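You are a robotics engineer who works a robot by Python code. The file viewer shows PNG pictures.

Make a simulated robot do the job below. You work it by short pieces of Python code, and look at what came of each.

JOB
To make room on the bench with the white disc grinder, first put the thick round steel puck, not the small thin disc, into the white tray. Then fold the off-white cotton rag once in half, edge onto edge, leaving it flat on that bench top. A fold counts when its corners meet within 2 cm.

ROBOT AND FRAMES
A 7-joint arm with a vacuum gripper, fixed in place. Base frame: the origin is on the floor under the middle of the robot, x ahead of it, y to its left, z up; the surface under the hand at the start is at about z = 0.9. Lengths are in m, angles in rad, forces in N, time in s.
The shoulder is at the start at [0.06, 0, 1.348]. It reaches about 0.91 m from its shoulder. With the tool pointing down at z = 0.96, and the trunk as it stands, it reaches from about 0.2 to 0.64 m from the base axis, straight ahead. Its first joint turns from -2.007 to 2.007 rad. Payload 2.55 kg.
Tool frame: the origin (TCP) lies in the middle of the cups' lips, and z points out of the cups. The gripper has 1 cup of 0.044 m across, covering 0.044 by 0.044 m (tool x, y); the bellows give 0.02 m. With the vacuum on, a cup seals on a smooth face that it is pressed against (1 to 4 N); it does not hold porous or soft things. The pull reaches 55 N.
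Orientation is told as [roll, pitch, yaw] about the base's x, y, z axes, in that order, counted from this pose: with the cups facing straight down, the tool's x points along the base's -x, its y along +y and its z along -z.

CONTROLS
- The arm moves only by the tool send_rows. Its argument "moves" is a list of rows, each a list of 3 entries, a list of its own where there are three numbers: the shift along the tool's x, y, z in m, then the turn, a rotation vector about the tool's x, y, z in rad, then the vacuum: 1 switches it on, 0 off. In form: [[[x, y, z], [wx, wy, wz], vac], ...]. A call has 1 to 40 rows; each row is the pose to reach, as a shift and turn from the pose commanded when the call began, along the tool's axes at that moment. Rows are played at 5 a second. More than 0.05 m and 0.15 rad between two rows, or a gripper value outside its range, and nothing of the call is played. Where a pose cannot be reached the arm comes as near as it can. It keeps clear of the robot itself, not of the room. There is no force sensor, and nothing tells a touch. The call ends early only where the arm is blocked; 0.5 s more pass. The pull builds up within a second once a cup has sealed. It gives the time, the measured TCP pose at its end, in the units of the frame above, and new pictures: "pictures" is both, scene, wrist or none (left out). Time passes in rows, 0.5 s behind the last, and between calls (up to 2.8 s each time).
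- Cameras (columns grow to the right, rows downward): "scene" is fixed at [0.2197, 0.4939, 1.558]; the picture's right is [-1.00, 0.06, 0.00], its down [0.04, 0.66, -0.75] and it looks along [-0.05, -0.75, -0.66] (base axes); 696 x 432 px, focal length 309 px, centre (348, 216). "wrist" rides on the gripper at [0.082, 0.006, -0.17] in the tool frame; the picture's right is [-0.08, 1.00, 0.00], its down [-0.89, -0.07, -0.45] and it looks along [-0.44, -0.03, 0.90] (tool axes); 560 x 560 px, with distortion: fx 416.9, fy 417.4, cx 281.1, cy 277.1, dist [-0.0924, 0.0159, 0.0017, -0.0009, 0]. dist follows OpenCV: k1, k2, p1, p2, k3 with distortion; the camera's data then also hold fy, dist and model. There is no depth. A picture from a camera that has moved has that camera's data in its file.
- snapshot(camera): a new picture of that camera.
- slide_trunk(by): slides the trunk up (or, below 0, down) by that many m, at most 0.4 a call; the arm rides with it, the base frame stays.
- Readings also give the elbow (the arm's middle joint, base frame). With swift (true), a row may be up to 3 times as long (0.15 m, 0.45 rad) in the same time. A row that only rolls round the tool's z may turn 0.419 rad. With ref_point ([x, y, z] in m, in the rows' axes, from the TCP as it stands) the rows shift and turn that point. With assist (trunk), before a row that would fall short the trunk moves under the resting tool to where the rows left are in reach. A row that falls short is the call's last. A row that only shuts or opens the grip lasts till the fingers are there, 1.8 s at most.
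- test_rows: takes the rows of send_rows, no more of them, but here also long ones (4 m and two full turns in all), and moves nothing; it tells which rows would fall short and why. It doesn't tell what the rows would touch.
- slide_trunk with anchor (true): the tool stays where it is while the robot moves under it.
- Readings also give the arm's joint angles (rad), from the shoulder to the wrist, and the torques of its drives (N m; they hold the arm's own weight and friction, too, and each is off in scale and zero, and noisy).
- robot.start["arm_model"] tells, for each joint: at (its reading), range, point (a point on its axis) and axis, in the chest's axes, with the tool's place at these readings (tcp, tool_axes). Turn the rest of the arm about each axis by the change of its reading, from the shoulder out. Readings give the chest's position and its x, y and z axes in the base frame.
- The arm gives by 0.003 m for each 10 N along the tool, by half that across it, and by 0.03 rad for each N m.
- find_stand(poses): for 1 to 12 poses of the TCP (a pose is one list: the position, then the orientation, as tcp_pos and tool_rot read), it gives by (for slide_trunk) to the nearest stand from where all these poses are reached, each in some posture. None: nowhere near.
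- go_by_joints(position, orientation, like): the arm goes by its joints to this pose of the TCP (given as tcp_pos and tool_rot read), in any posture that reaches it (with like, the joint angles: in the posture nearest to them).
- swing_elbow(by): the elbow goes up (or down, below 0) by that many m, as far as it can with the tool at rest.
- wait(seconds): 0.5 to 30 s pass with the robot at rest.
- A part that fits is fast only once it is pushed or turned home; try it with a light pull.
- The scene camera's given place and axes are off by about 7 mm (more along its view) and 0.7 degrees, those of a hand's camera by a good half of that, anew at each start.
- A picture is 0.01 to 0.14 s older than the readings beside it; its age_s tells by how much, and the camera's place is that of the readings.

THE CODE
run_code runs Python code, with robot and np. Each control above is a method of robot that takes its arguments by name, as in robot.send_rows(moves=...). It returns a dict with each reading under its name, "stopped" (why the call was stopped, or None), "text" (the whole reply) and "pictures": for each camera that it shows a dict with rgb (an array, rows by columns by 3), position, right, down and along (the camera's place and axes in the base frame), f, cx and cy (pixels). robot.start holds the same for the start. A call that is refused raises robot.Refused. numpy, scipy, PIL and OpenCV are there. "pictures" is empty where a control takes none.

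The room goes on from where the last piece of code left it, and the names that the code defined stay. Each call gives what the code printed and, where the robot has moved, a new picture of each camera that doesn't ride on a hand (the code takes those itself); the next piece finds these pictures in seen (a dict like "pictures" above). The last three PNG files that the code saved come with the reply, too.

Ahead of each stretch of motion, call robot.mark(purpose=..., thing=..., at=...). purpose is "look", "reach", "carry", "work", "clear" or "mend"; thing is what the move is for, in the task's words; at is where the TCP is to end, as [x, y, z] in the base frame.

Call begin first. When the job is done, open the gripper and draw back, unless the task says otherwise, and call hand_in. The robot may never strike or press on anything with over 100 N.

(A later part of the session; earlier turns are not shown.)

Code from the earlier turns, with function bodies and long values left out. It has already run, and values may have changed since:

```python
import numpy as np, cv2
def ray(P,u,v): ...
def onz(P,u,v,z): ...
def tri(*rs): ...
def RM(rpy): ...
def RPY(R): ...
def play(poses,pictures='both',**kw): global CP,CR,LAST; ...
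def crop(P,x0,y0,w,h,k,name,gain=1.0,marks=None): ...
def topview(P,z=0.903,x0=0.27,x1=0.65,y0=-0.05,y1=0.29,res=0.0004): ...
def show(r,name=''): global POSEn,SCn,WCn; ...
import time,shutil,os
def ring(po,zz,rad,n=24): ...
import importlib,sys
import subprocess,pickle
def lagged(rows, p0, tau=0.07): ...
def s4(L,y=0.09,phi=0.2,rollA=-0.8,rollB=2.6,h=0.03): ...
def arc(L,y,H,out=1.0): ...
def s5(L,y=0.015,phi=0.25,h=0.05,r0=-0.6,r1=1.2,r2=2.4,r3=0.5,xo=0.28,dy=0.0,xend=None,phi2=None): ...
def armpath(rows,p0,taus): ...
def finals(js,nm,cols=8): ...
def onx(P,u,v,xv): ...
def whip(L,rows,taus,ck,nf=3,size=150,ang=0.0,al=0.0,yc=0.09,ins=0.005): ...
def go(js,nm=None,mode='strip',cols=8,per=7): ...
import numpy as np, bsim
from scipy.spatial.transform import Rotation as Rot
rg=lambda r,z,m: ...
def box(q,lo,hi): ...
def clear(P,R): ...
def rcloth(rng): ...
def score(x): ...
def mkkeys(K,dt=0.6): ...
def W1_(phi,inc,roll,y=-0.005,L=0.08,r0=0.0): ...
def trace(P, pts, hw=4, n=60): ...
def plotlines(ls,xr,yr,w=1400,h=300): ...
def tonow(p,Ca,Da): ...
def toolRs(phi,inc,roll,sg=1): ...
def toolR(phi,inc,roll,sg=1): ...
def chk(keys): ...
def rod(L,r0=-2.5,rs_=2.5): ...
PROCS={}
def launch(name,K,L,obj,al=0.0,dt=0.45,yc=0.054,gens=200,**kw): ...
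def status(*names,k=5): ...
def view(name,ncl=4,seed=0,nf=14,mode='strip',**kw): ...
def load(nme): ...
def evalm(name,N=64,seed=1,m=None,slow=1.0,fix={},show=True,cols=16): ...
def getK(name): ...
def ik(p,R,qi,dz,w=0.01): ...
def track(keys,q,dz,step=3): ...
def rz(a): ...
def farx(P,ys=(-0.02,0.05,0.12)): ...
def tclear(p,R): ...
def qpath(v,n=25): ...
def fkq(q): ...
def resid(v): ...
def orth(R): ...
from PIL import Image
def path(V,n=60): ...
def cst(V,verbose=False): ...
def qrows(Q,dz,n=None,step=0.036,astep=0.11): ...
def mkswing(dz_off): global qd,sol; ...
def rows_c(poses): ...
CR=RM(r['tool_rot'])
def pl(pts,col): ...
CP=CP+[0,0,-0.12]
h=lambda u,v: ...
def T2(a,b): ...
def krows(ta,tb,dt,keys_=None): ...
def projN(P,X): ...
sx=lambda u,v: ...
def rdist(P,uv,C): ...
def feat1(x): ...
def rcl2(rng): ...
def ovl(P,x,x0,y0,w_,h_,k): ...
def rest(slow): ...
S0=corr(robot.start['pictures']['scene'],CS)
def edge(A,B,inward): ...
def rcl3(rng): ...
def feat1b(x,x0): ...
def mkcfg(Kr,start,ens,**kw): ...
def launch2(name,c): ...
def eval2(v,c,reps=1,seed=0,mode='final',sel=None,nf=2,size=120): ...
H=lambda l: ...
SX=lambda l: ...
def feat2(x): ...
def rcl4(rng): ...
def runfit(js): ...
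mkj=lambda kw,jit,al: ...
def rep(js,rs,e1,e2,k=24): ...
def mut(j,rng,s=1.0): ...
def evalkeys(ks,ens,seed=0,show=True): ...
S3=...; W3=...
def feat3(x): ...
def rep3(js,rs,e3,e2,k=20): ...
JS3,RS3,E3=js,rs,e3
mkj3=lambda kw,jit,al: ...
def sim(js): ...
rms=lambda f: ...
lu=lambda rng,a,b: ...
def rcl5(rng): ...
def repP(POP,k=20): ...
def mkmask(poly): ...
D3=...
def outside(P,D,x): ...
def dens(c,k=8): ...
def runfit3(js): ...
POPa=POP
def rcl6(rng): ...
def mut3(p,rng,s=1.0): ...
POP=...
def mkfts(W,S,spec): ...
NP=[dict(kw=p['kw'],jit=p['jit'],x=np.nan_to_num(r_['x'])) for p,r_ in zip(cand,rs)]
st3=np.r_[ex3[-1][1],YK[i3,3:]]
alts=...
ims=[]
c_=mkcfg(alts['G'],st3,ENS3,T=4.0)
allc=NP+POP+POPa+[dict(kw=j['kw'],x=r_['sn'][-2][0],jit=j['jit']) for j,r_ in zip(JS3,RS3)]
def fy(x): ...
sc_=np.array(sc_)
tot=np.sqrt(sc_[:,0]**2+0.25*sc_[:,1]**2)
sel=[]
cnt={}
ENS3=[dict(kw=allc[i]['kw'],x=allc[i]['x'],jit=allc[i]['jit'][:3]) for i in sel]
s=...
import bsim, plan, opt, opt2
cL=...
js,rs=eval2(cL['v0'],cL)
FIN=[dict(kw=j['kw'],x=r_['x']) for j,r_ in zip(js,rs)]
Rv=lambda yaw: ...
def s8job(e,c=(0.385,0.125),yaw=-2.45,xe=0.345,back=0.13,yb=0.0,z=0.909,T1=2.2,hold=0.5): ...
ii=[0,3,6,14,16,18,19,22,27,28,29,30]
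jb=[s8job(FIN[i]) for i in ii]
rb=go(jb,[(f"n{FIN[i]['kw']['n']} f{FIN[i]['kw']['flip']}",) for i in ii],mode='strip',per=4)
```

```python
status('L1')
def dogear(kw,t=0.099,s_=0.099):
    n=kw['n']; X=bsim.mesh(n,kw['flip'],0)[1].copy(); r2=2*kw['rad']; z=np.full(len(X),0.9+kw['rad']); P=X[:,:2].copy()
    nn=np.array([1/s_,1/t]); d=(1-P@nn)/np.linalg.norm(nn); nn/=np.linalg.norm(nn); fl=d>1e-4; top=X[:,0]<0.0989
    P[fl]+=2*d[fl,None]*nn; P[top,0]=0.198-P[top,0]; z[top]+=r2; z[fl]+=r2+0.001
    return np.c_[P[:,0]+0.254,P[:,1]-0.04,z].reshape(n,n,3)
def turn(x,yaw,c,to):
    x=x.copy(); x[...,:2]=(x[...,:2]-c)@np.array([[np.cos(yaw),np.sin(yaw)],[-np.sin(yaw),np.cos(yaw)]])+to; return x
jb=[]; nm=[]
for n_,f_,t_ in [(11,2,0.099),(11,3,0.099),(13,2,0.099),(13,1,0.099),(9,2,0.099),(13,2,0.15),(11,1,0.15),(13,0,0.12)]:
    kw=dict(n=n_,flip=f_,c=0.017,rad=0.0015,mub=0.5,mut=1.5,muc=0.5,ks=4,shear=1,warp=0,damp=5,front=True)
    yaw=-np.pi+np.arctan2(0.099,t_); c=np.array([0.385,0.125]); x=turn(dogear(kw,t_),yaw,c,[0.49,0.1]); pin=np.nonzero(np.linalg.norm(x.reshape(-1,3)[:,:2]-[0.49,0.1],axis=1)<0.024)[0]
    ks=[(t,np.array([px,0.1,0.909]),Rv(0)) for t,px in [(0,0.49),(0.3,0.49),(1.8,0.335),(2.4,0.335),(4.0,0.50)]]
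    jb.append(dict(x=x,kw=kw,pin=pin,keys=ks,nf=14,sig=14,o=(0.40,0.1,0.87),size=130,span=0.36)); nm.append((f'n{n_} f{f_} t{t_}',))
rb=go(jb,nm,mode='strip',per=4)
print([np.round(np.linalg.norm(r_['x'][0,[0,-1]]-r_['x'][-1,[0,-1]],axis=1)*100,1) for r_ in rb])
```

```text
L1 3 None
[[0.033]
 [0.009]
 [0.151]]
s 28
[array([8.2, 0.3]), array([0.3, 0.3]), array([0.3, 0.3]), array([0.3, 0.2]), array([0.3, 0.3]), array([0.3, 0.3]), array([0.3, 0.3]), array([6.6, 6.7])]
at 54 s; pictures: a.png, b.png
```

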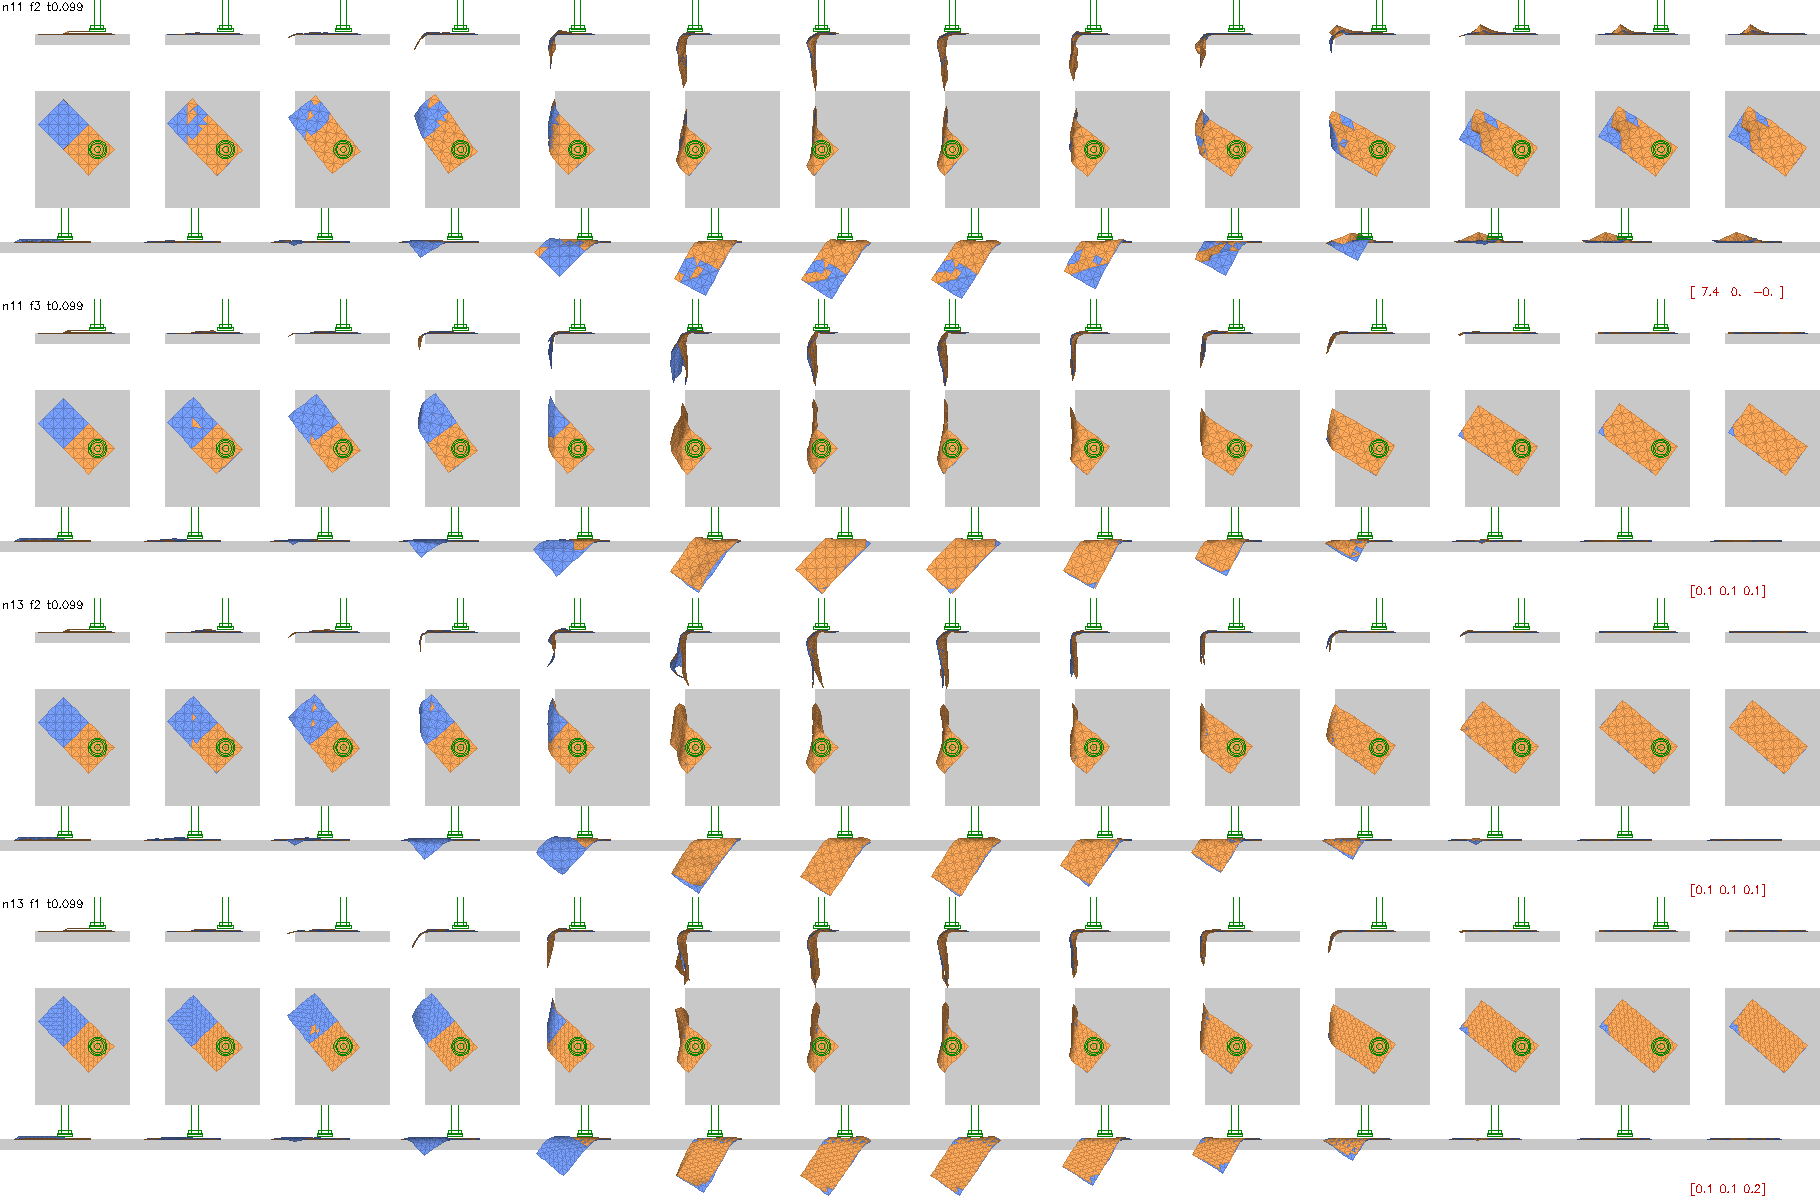

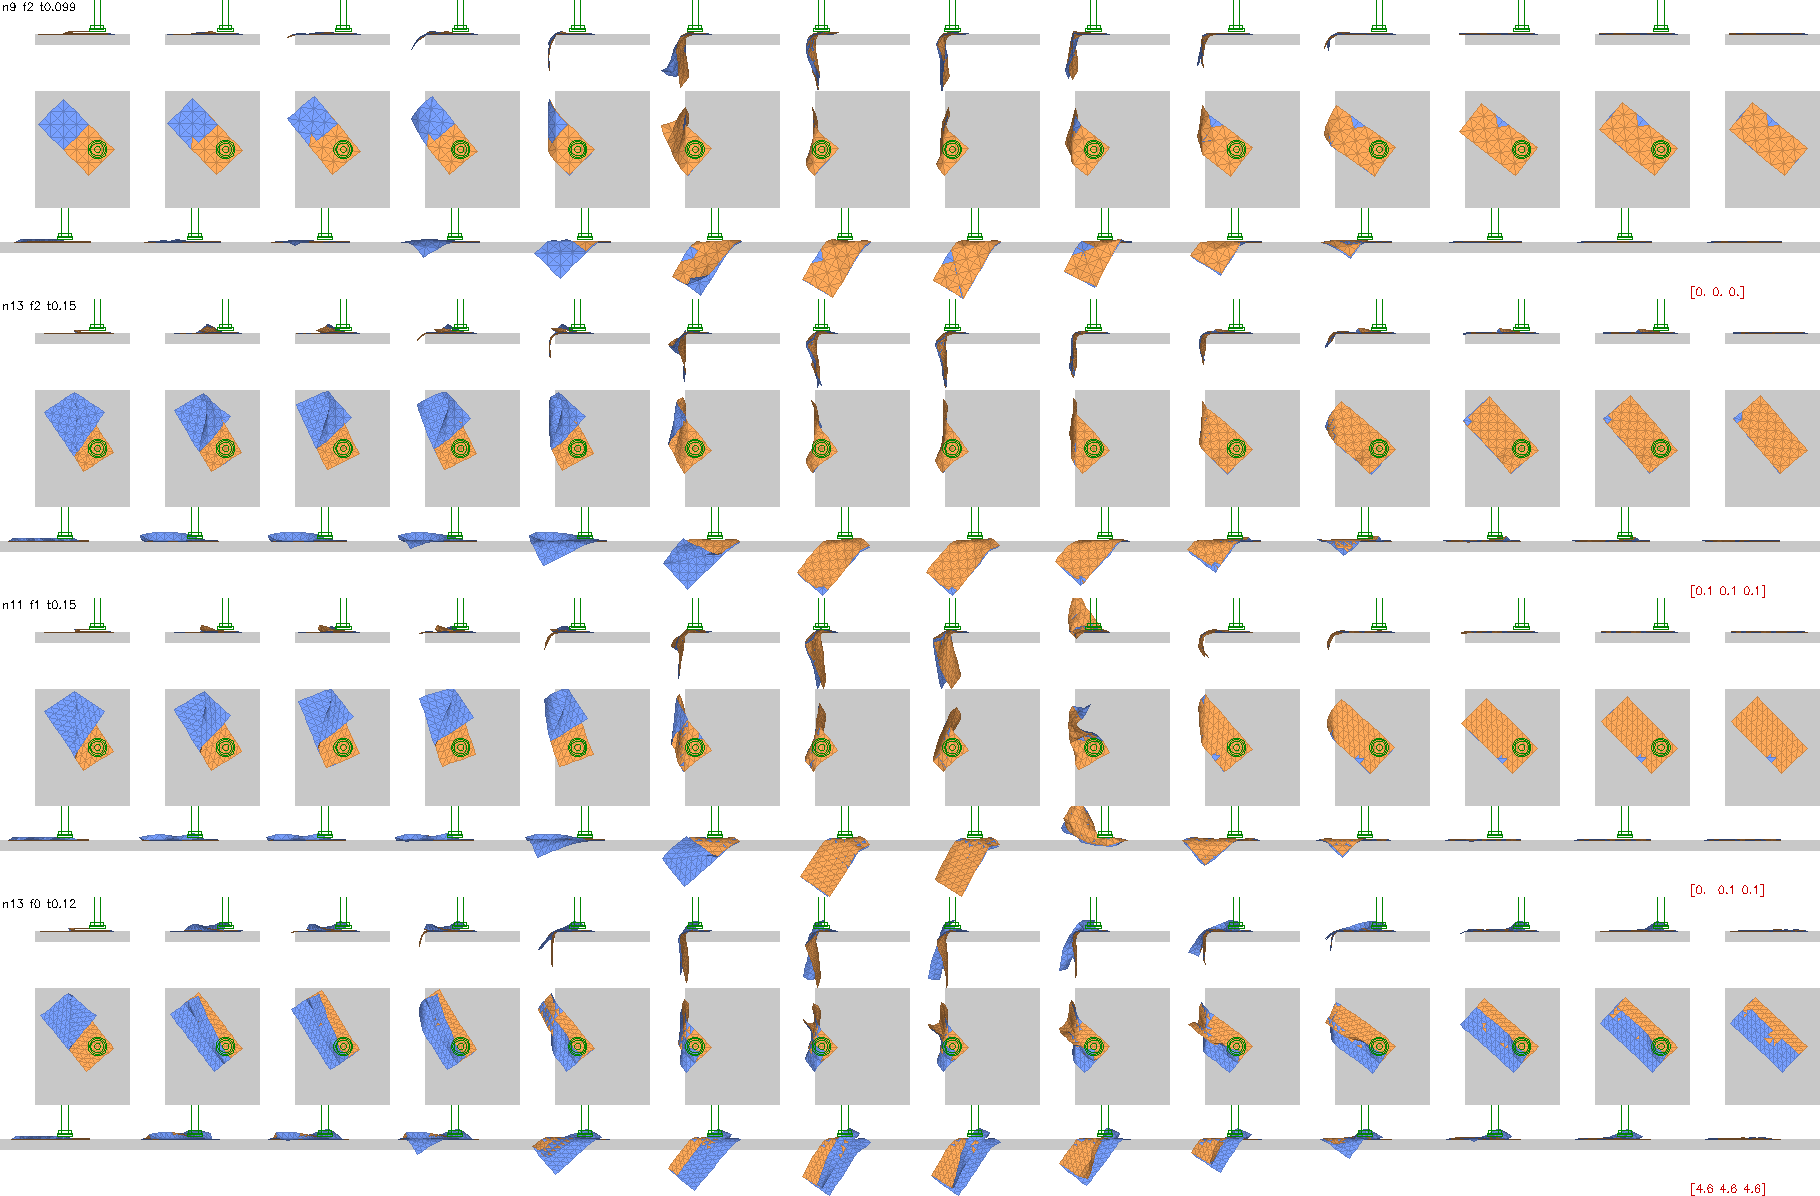

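```python
open('L1.stop','w').close(); time.sleep(30)
sel=[]; cnt={}
for i in np.argsort(tot):
    k=allc[i]['kw']; key=(k['n'],k['flip'])
    if k['shear']*k.get('ks',1)>=0.25 and cnt.get(key,0)<(6 if k['n']%2 else 2) and len(sel)<32 and k['n']<=15: cnt[key]=cnt.get(key,0)+1; sel.append(i)
print(cnt); print((sc_[sel]*1e3).round(1).T)
ENS3=[dict(kw=allc[i]['kw'],x=allc[i]['x'],jit=allc[i]['jit'][:3],c1=True) for i in sel]
cL=mkcfg([[0.396,0.108,0.930,0.16,0.38,1.6],[0.418,0.12,0.926,0.2,0.38,0.85],[0.45,0.13,0.926,0.2,0.35,0.7]],st3,ENS3,sig=1.0,decay=0.985)
js,rs=eval2(cL['v0'],cL); print(np.array([opt2.cost1(r_) for r_ in rs])); Image.open('a.png').save('b.png'); launch2('L2',cL); time.sleep(1300); status('L2'); open('L2.stop','w').close(); time.sleep(30)
oL=pickle.load(open('L2.out','rb')); mL=np.mean(oL['ms'][-8:],0); print(mL.reshape(-1,6)); js,rs=eval2(mL,cL); print(np.array([opt2.cost1(r_) for r_ in rs]))
```

```text
{(11, 2): 6, (13, 2): 6, (10, 2): 2, (15, 3): 1, (11, 3): 1, (13, False): 5, (12, 2): 2, (13, 3): 5, (14, False): 2, (12, 3): 1, (12, False): 1}
[[ 6.7  7.   7.1  7.8  8.1  7.9  8.2  8.9  7.1  9.   9.7  8.2 10.2  8.8  8.7  9.6  8.2  8.7  9.4 10.6  9.2 12.3  8.  12.5 11.  12.2 12.8 12.6  8.8 10.2 13.2
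  10.7]
 [13.  12.9 13.3 12.7 12.  12.8 13.2 11.6 17.1 14.5 12.8 17.3 12.9 16.8 17.  15.3 18.8 17.9 18.  15.1 18.6  8.7 21.1  8.6 14.9 11.3  8.5  9.7 21.4 20.4 12.3
  20.2]]
s 13
pen 0.0009 T 1.55 cost 0.0797 corners ok 0.03125 zmax 0.926
[0.021 0.04  0.024 0.023 0.021 0.031 0.019 0.063 0.014 0.018 0.017 0.025 0.019 0.018 0.014 0.038 0.013 0.03  0.018 0.022 0.043 0.007 0.035 0.007 0.053 0.031
 0.019 0.019 0.041 0.027 0.008 0.01 ]
L2 42 None
[[0.028 0.028 0.027 0.024 0.026 0.027 0.023 0.026 0.024]
 [0.008 0.006 0.008 0.007 0.009 0.007 0.007 0.006 0.006]
 [0.291 0.356 0.388 0.475 0.434 0.406 0.512 0.466 0.562]]
[[0.395 0.121 0.928 0.183 0.297 1.382]
 [0.425 0.141 0.927 0.229 0.379 1.026]
 [0.445 0.109 0.922 0.206 0.418 1.094]]
s 13
pen 0.0011 T 1.4 cost 0.0804 corners ok 0.03125 zmax 0.926
[0.016 0.012 0.011 0.013 0.015 0.023 0.015 0.038 0.014 0.016 0.014 0.023 0.014 0.037 0.014 0.038 0.032 0.034 0.008 0.021 0.046 0.007 0.038 0.021 0.045 0.03
 0.033 0.037 0.049 0.035 0.008 0.009]
at 54 s; pictures: b.png, a.png
```

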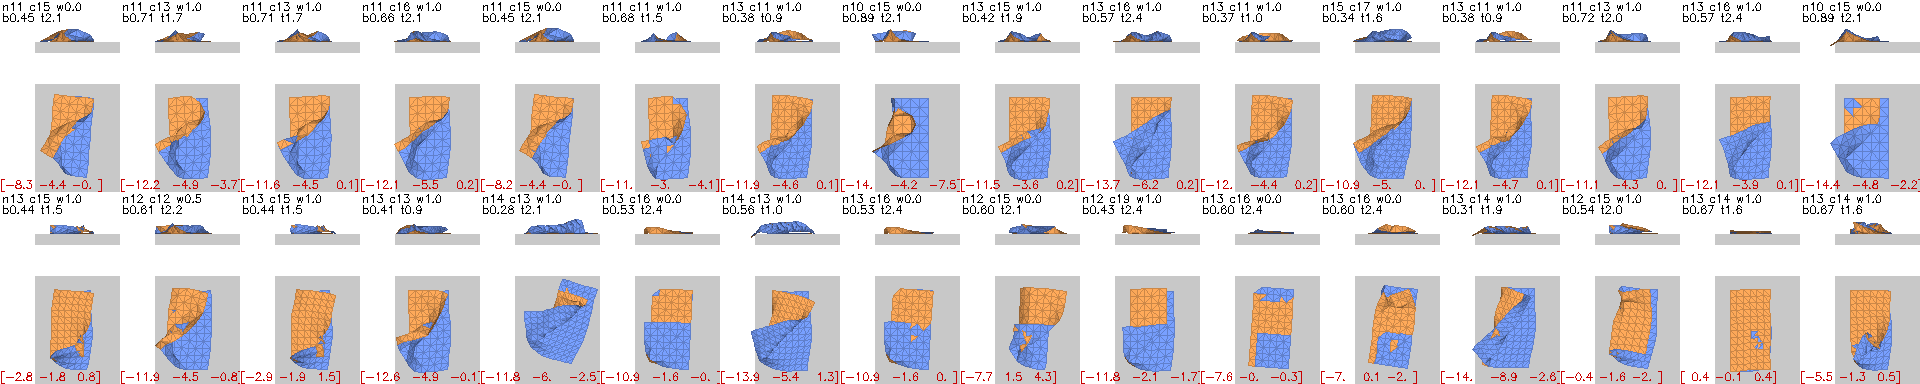

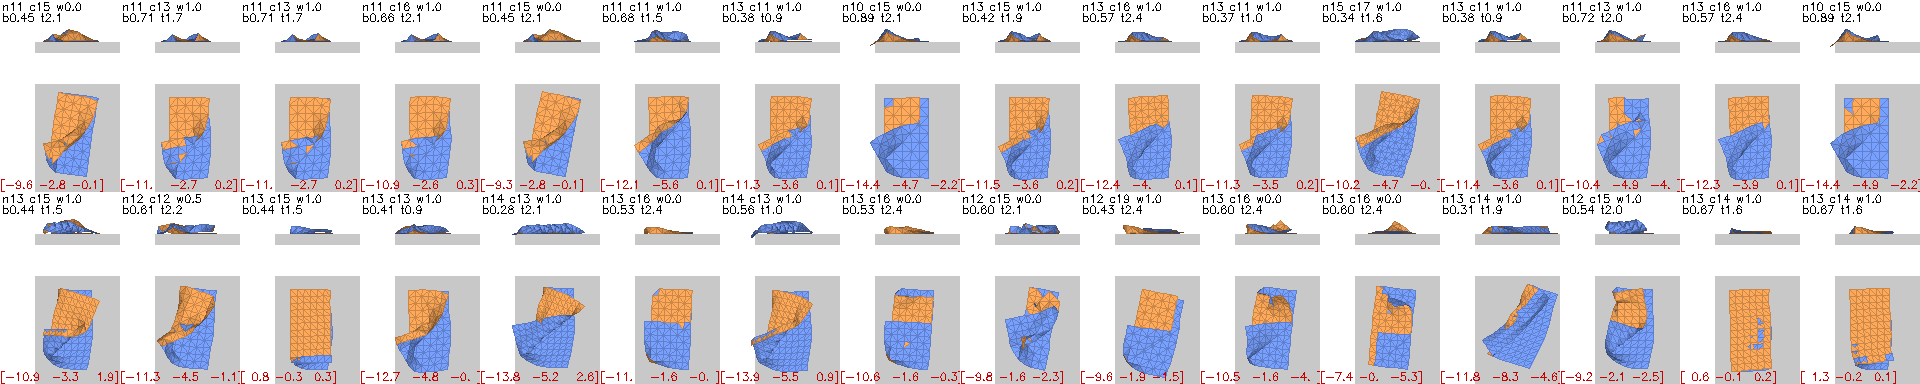

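```python
print(CP, RPY(CR))
w=robot.snapshot(camera='wrist'); s=robot.snapshot(camera='scene')
print(np.abs(w['pictures']['wrist']['rgb'].astype(int)-W3['rgb']).mean(), {k:p.poll() for k,p in PROCS.items() if p.poll() is None})
KL=(cL['v0'].reshape(-1,6)+mL.reshape(-1,6))/2; KL[2,1]=0.128; KL[2,2]=0.926
keysL,penL,YL=opt2.decode(KL.ravel(),cL); TL=np.array([k[0] for k in keysL]); print(np.c_[TL,YL,plan.clear(YL[:,:3],opt.toolRv(YL[:,3:]))][::2])
js,rs=eval2(KL.ravel(),cL); print(np.array([opt2.cost1(r_) for r_ in rs]).mean()); Image.open('a.png').save('b.png')
js,rs=eval2(KL.ravel(),cL,mode='strip',sel=[0,3,9,14],nf=14,size=130)
```

```text
[0.382 0.107 0.932] [ 1.189 -0.365 -0.009]
1.2505718537414967 {}
[[0.    0.382 0.108 0.931 0.151 0.356 1.961 0.008]
 [0.1   0.383 0.109 0.931 0.151 0.355 1.944 0.008]
 [0.2   0.386 0.11  0.93  0.156 0.349 1.828 0.008]
 [0.3   0.39  0.112 0.929 0.163 0.342 1.656 0.007]
 [0.4   0.396 0.114 0.929 0.171 0.339 1.491 0.006]
 [0.5   0.402 0.119 0.928 0.183 0.345 1.321 0.006]
 [0.6   0.409 0.125 0.927 0.199 0.36  1.133 0.005]
 [0.7   0.416 0.129 0.927 0.211 0.374 0.985 0.004]
 [0.8   0.424 0.131 0.926 0.214 0.38  0.932 0.004]
 [0.9   0.431 0.13  0.926 0.211 0.382 0.914 0.004]
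 [1.    0.439 0.129 0.926 0.206 0.383 0.902 0.004]
 [1.1   0.446 0.128 0.926 0.203 0.384 0.897 0.004]
 [1.2   0.453 0.128 0.93  0.203 0.384 0.897 0.008]
 [1.3   0.46  0.128 0.943 0.203 0.384 0.897 0.021]
 [1.4   0.466 0.128 0.962 0.203 0.384 0.897 0.032]]
s 12
pen 0.0008 T 1.4 cost 0.0799 corners ok 0.03125 zmax 0.925
0.024959394192875926
s 4
pen 0.0008 T 1.4 cost 0.0872 corners ok 0.0 zmax 0.928
at 54 s; pictures: b.png, a.png
```

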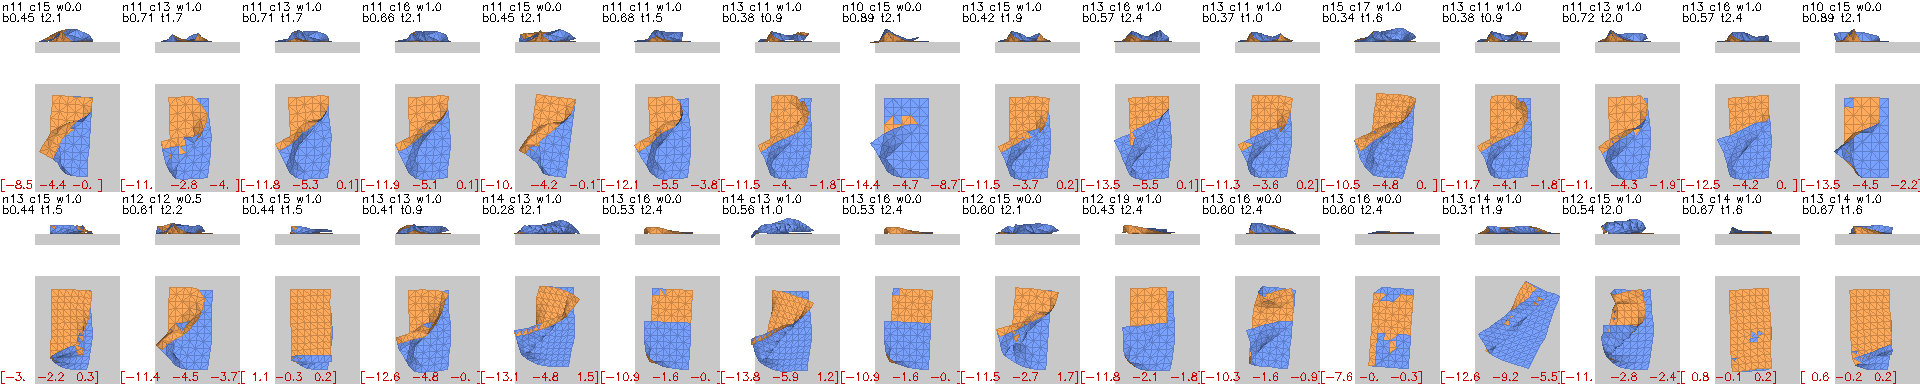

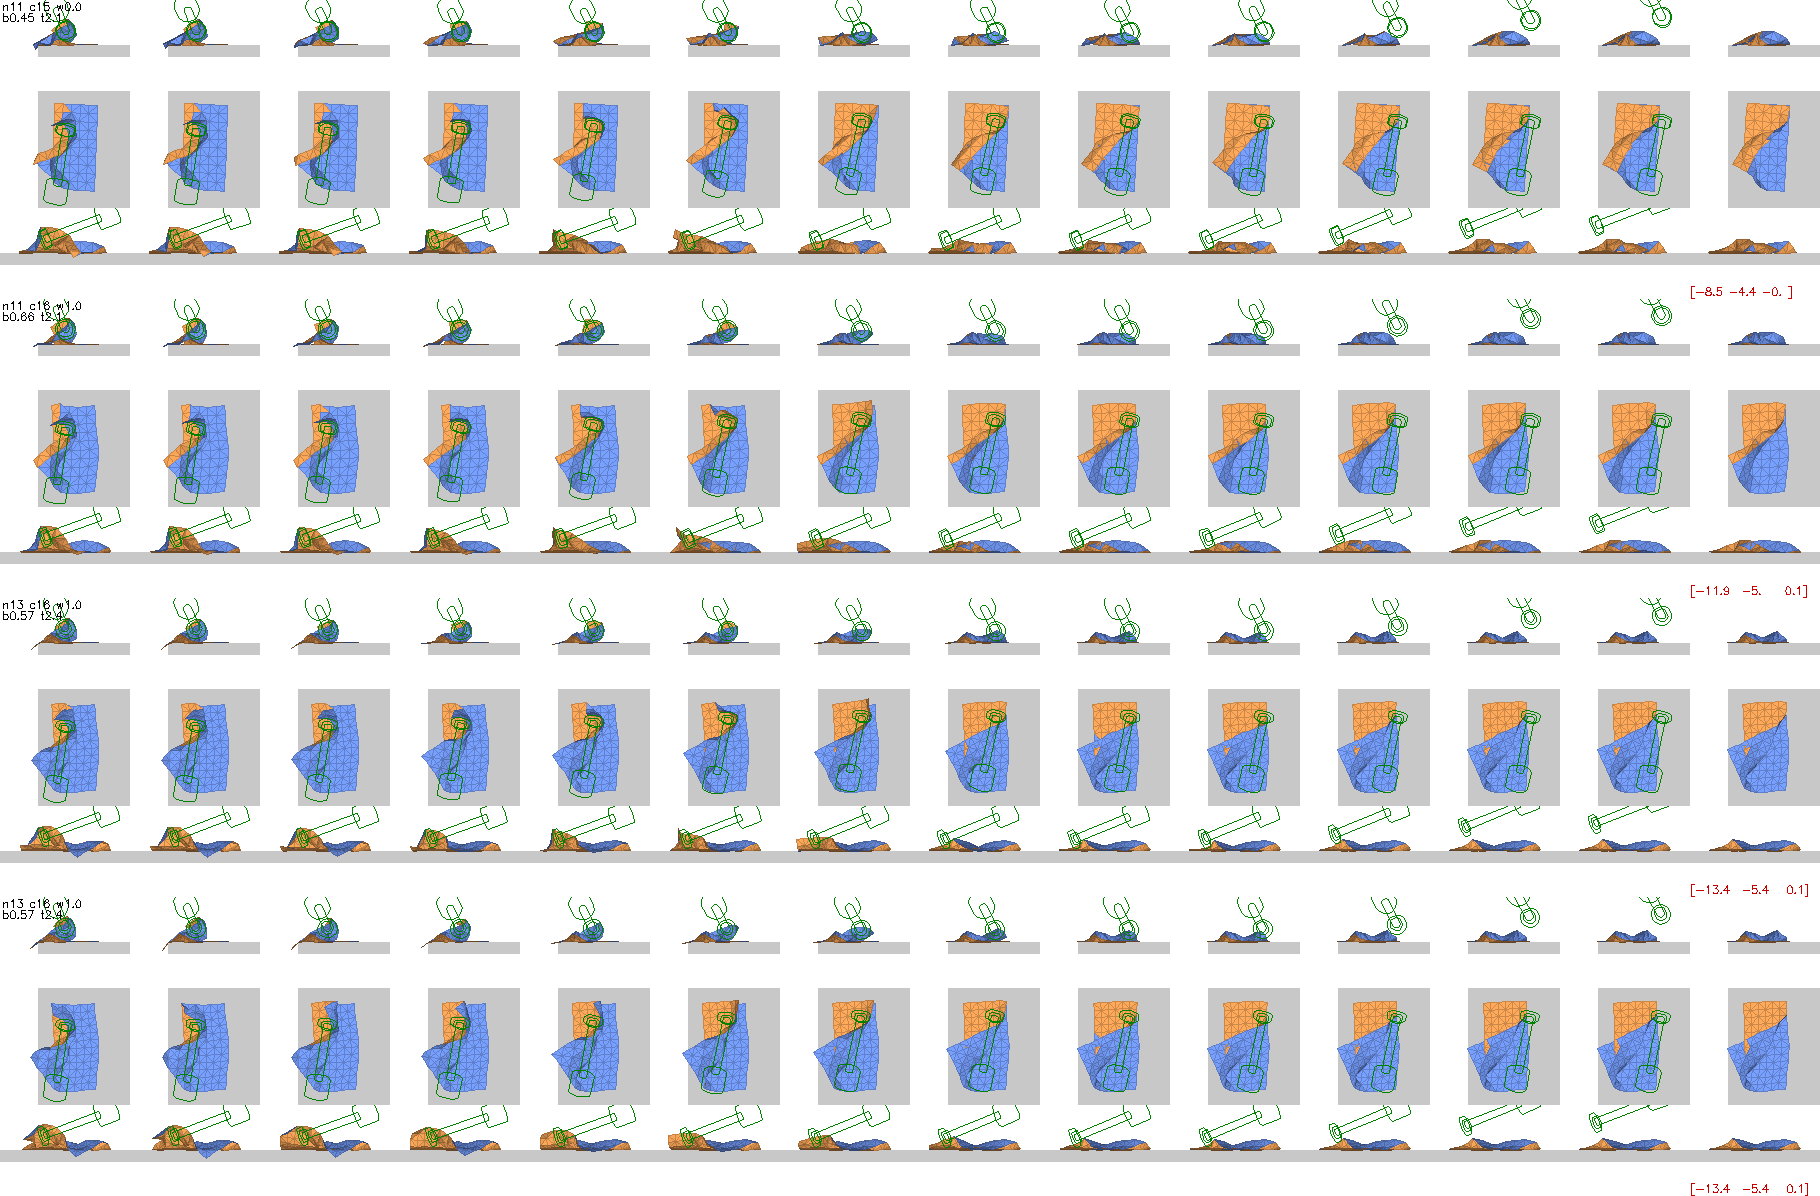

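```python
keysL,penL,YL=opt2.decode(mL,cL); TL=np.array([k[0] for k in keysL]); print(np.c_[TL,YL,plan.clear(YL[:,:3],opt.toolRv(YL[:,3:]))][::2])
OFF=np.array([-0.0005,-0.001,0.0005])
rw4=krows(0.05,0.8,0.15,keysL)
tx=robot.test_rows(moves=rows_c(rw4))['text']; print(tx)
if 'every row' in tx:
    robot.mark(purpose='work',thing='off-white cotton rag',at=[float(x) for x in rw4[-1][0]])
    r=play(rw4,swift=True); show(r); print('err',np.array(r['tcp_pos'])-CP,Rot.from_matrix(RM(r['tool_rot'])@CR.T).as_rotvec()); W4,S4=WCn,SCn
```

```text
[[0.    0.382 0.108 0.931 0.151 0.356 1.961 0.008]
 [0.1   0.383 0.109 0.931 0.152 0.353 1.941 0.008]
 [0.2   0.385 0.111 0.93  0.158 0.336 1.811 0.007]
 [0.3   0.389 0.115 0.929 0.167 0.314 1.619 0.006]
 [0.4   0.393 0.119 0.928 0.179 0.299 1.436 0.005]
 [0.5   0.399 0.124 0.927 0.191 0.302 1.303 0.004]
 [0.6   0.408 0.132 0.927 0.208 0.327 1.168 0.004]
 [0.7   0.418 0.139 0.927 0.224 0.358 1.063 0.004]
 [0.8   0.426 0.141 0.927 0.229 0.38  1.027 0.004]
 [0.9   0.432 0.133 0.925 0.224 0.396 1.042 0.003]
 [1.    0.437 0.12  0.924 0.214 0.409 1.07  0.002]
 [1.1   0.443 0.11  0.923 0.207 0.417 1.091 0.001]
 [1.2   0.449 0.109 0.925 0.206 0.418 1.094 0.003]
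 [1.3   0.456 0.109 0.936 0.206 0.418 1.094 0.014]
 [1.4   0.463 0.109 0.954 0.206 0.418 1.094 0.032]]
every row is in reach
stopped None [] t 55.8 tcp [0.4265, 0.1428, 0.927] cmd [0.425 0.14  0.927] rot [1.129, 0.498, -0.454] cmd [ 1.134  0.502 -0.45 ]
 q [0.326, 0.935, 0.044, 2.121, -1.681, -1.192, 2.159] tau [-0.46, -13.98, -5.8, -1.11, 0.24, -0.83, -0.12] chest [0.0007, 0.0005, 1.1929]
err [ 0.001  0.003 -0.   ] [-0.005 -0.001 -0.001]
at 56 s; pictures: scene, a.png, b.png
```

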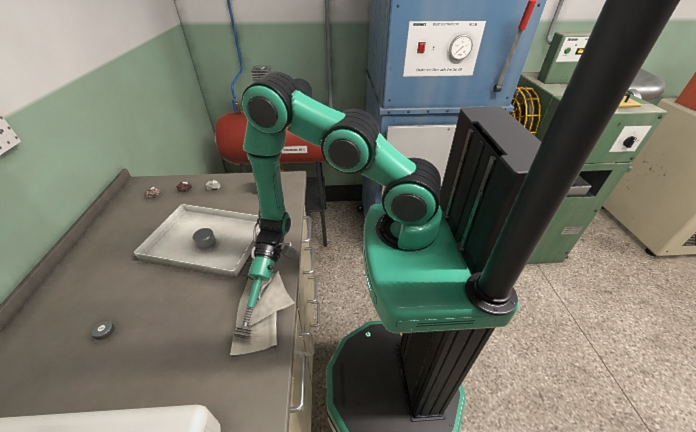

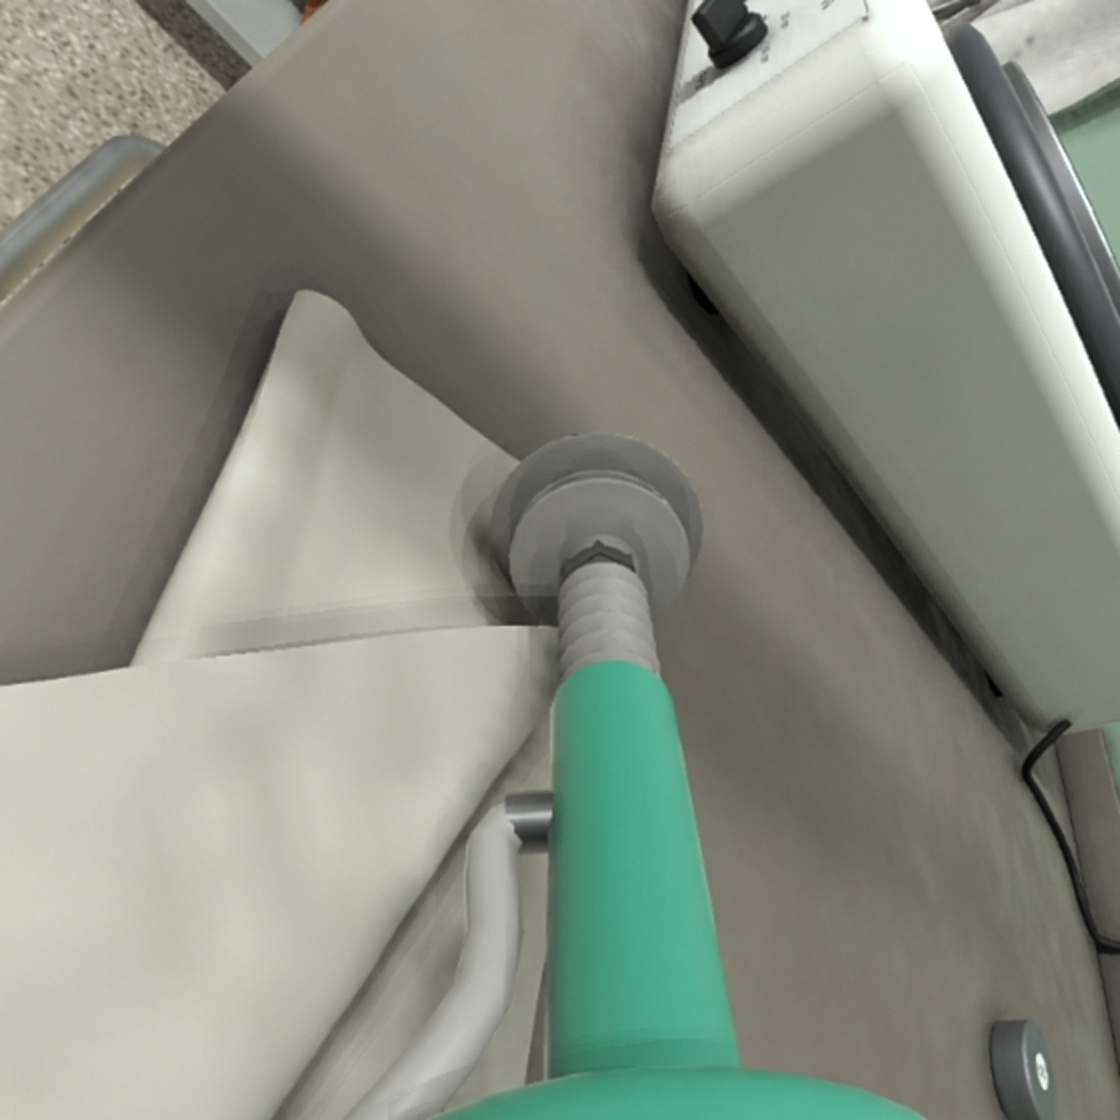

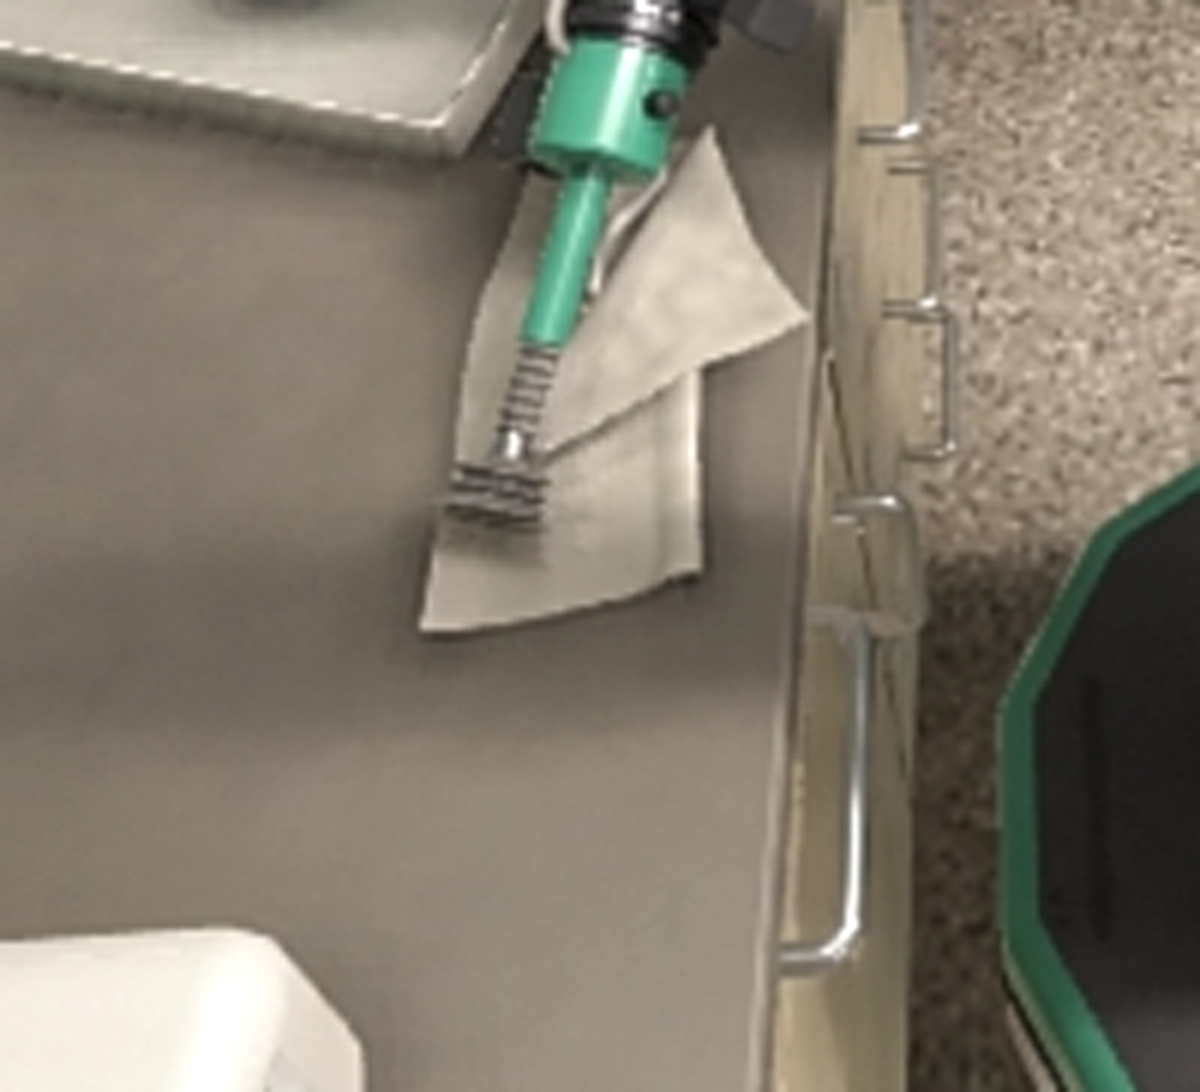

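```python
w=robot.snapshot(camera='wrist'); s=robot.snapshot(camera='scene')
r2=dict(r); r2['pictures']={**w['pictures'],**s['pictures']}; show(r2); W4b,S4b=WCn,SCn
print(np.abs(W4b['rgb'].astype(int)-W4['rgb']).mean())
# average several scene pictures for less grain
acc=np.mean([robot.snapshot(camera='scene')['pictures']['scene']['rgb'].astype(float) for _ in range(8)],0); S4b=dict(S4b); S4b['rgb']=acc.astype(np.uint8)
crop(S4b,218,262,90,100,11,'a.png',1.2)
tv=topview(S4b,z=0.904,x0=0.29,x1=0.50,y0=-0.07,y1=0.2,res=0.0003); tw=topview(W4b,z=0.904,x0=0.29,x1=0.50,y0=-0.07,y1=0.2,res=0.0003)
Image.fromarray(np.hstack([tv,tw])).save('b.png')
g_=np.clip((W4b['rgb'].astype(float)-110)*2.2,0,255).astype(np.uint8); Image.fromarray(cv2.resize(g_[120:,:320],None,fx=3,fy=3,interpolation=cv2.INTER_CUBIC)).save('c.png')
for nm_,uv in dict(top_corner=(420,632),crease_end=(699,572),flap_corner=(810,317),apex=(712,126),hem_crease=(702,368),hem_cup=(548,457)).items(): print(nm_,[onz(S4b,*sx(*uv),z) for z in (0.904,0.915)])
print('crease end',tri(ray(W4b,*h(302,291)),ray(S4b,*sx(699,572))))
# hem height: wrist rays against the scene's hem plane
o,d1=ray(S4b,*sx(702,368)); _,d2=ray(S4b,*sx(548,457)); _,d0=ray(S4b,*sx(810,317))
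for uv,(a_,b_) in [((0,686),(d0,d1)),((130,667),(d1,d2)),((300,645),(d1,d2)),((430,630),(d1,d2)),((520,625),(d1,d2))]:
    n_=np.cross(a_,b_); ow,dw=ray(W4b,*h(*uv)); print(uv,ow+dw*((o-ow)@n_)/(dw@n_))
```

```text
6.635701530612245
top_corner [array([0.452, 0.174, 0.904]), array([0.448, 0.18 , 0.915])]
crease_end [array([0.356, 0.158, 0.904]), array([0.353, 0.163, 0.915])]
flap_corner [array([0.323, 0.052, 0.904]), array([0.321, 0.059, 0.915])]
apex [array([ 0.373, -0.05 ,  0.904]), array([ 0.371, -0.041,  0.915])]
hem_crease [array([0.364, 0.073, 0.904]), array([0.362, 0.08 , 0.915])]
hem_cup [array([0.419, 0.109, 0.904]), array([0.415, 0.115, 0.915])]
crease end (array([0.354, 0.16 , 0.907]), [np.float64(0.0007), np.float64(0.0007)])
(0, 686) [0.348 0.066 0.906]
(130, 667) [0.36  0.075 0.91 ]
(300, 645) [0.38  0.09  0.913]
(430, 630) [0.401 0.106 0.915]
(520, 625) [0.421 0.119 0.916]
at 56 s; pictures: a.png, b.png, c.png
```

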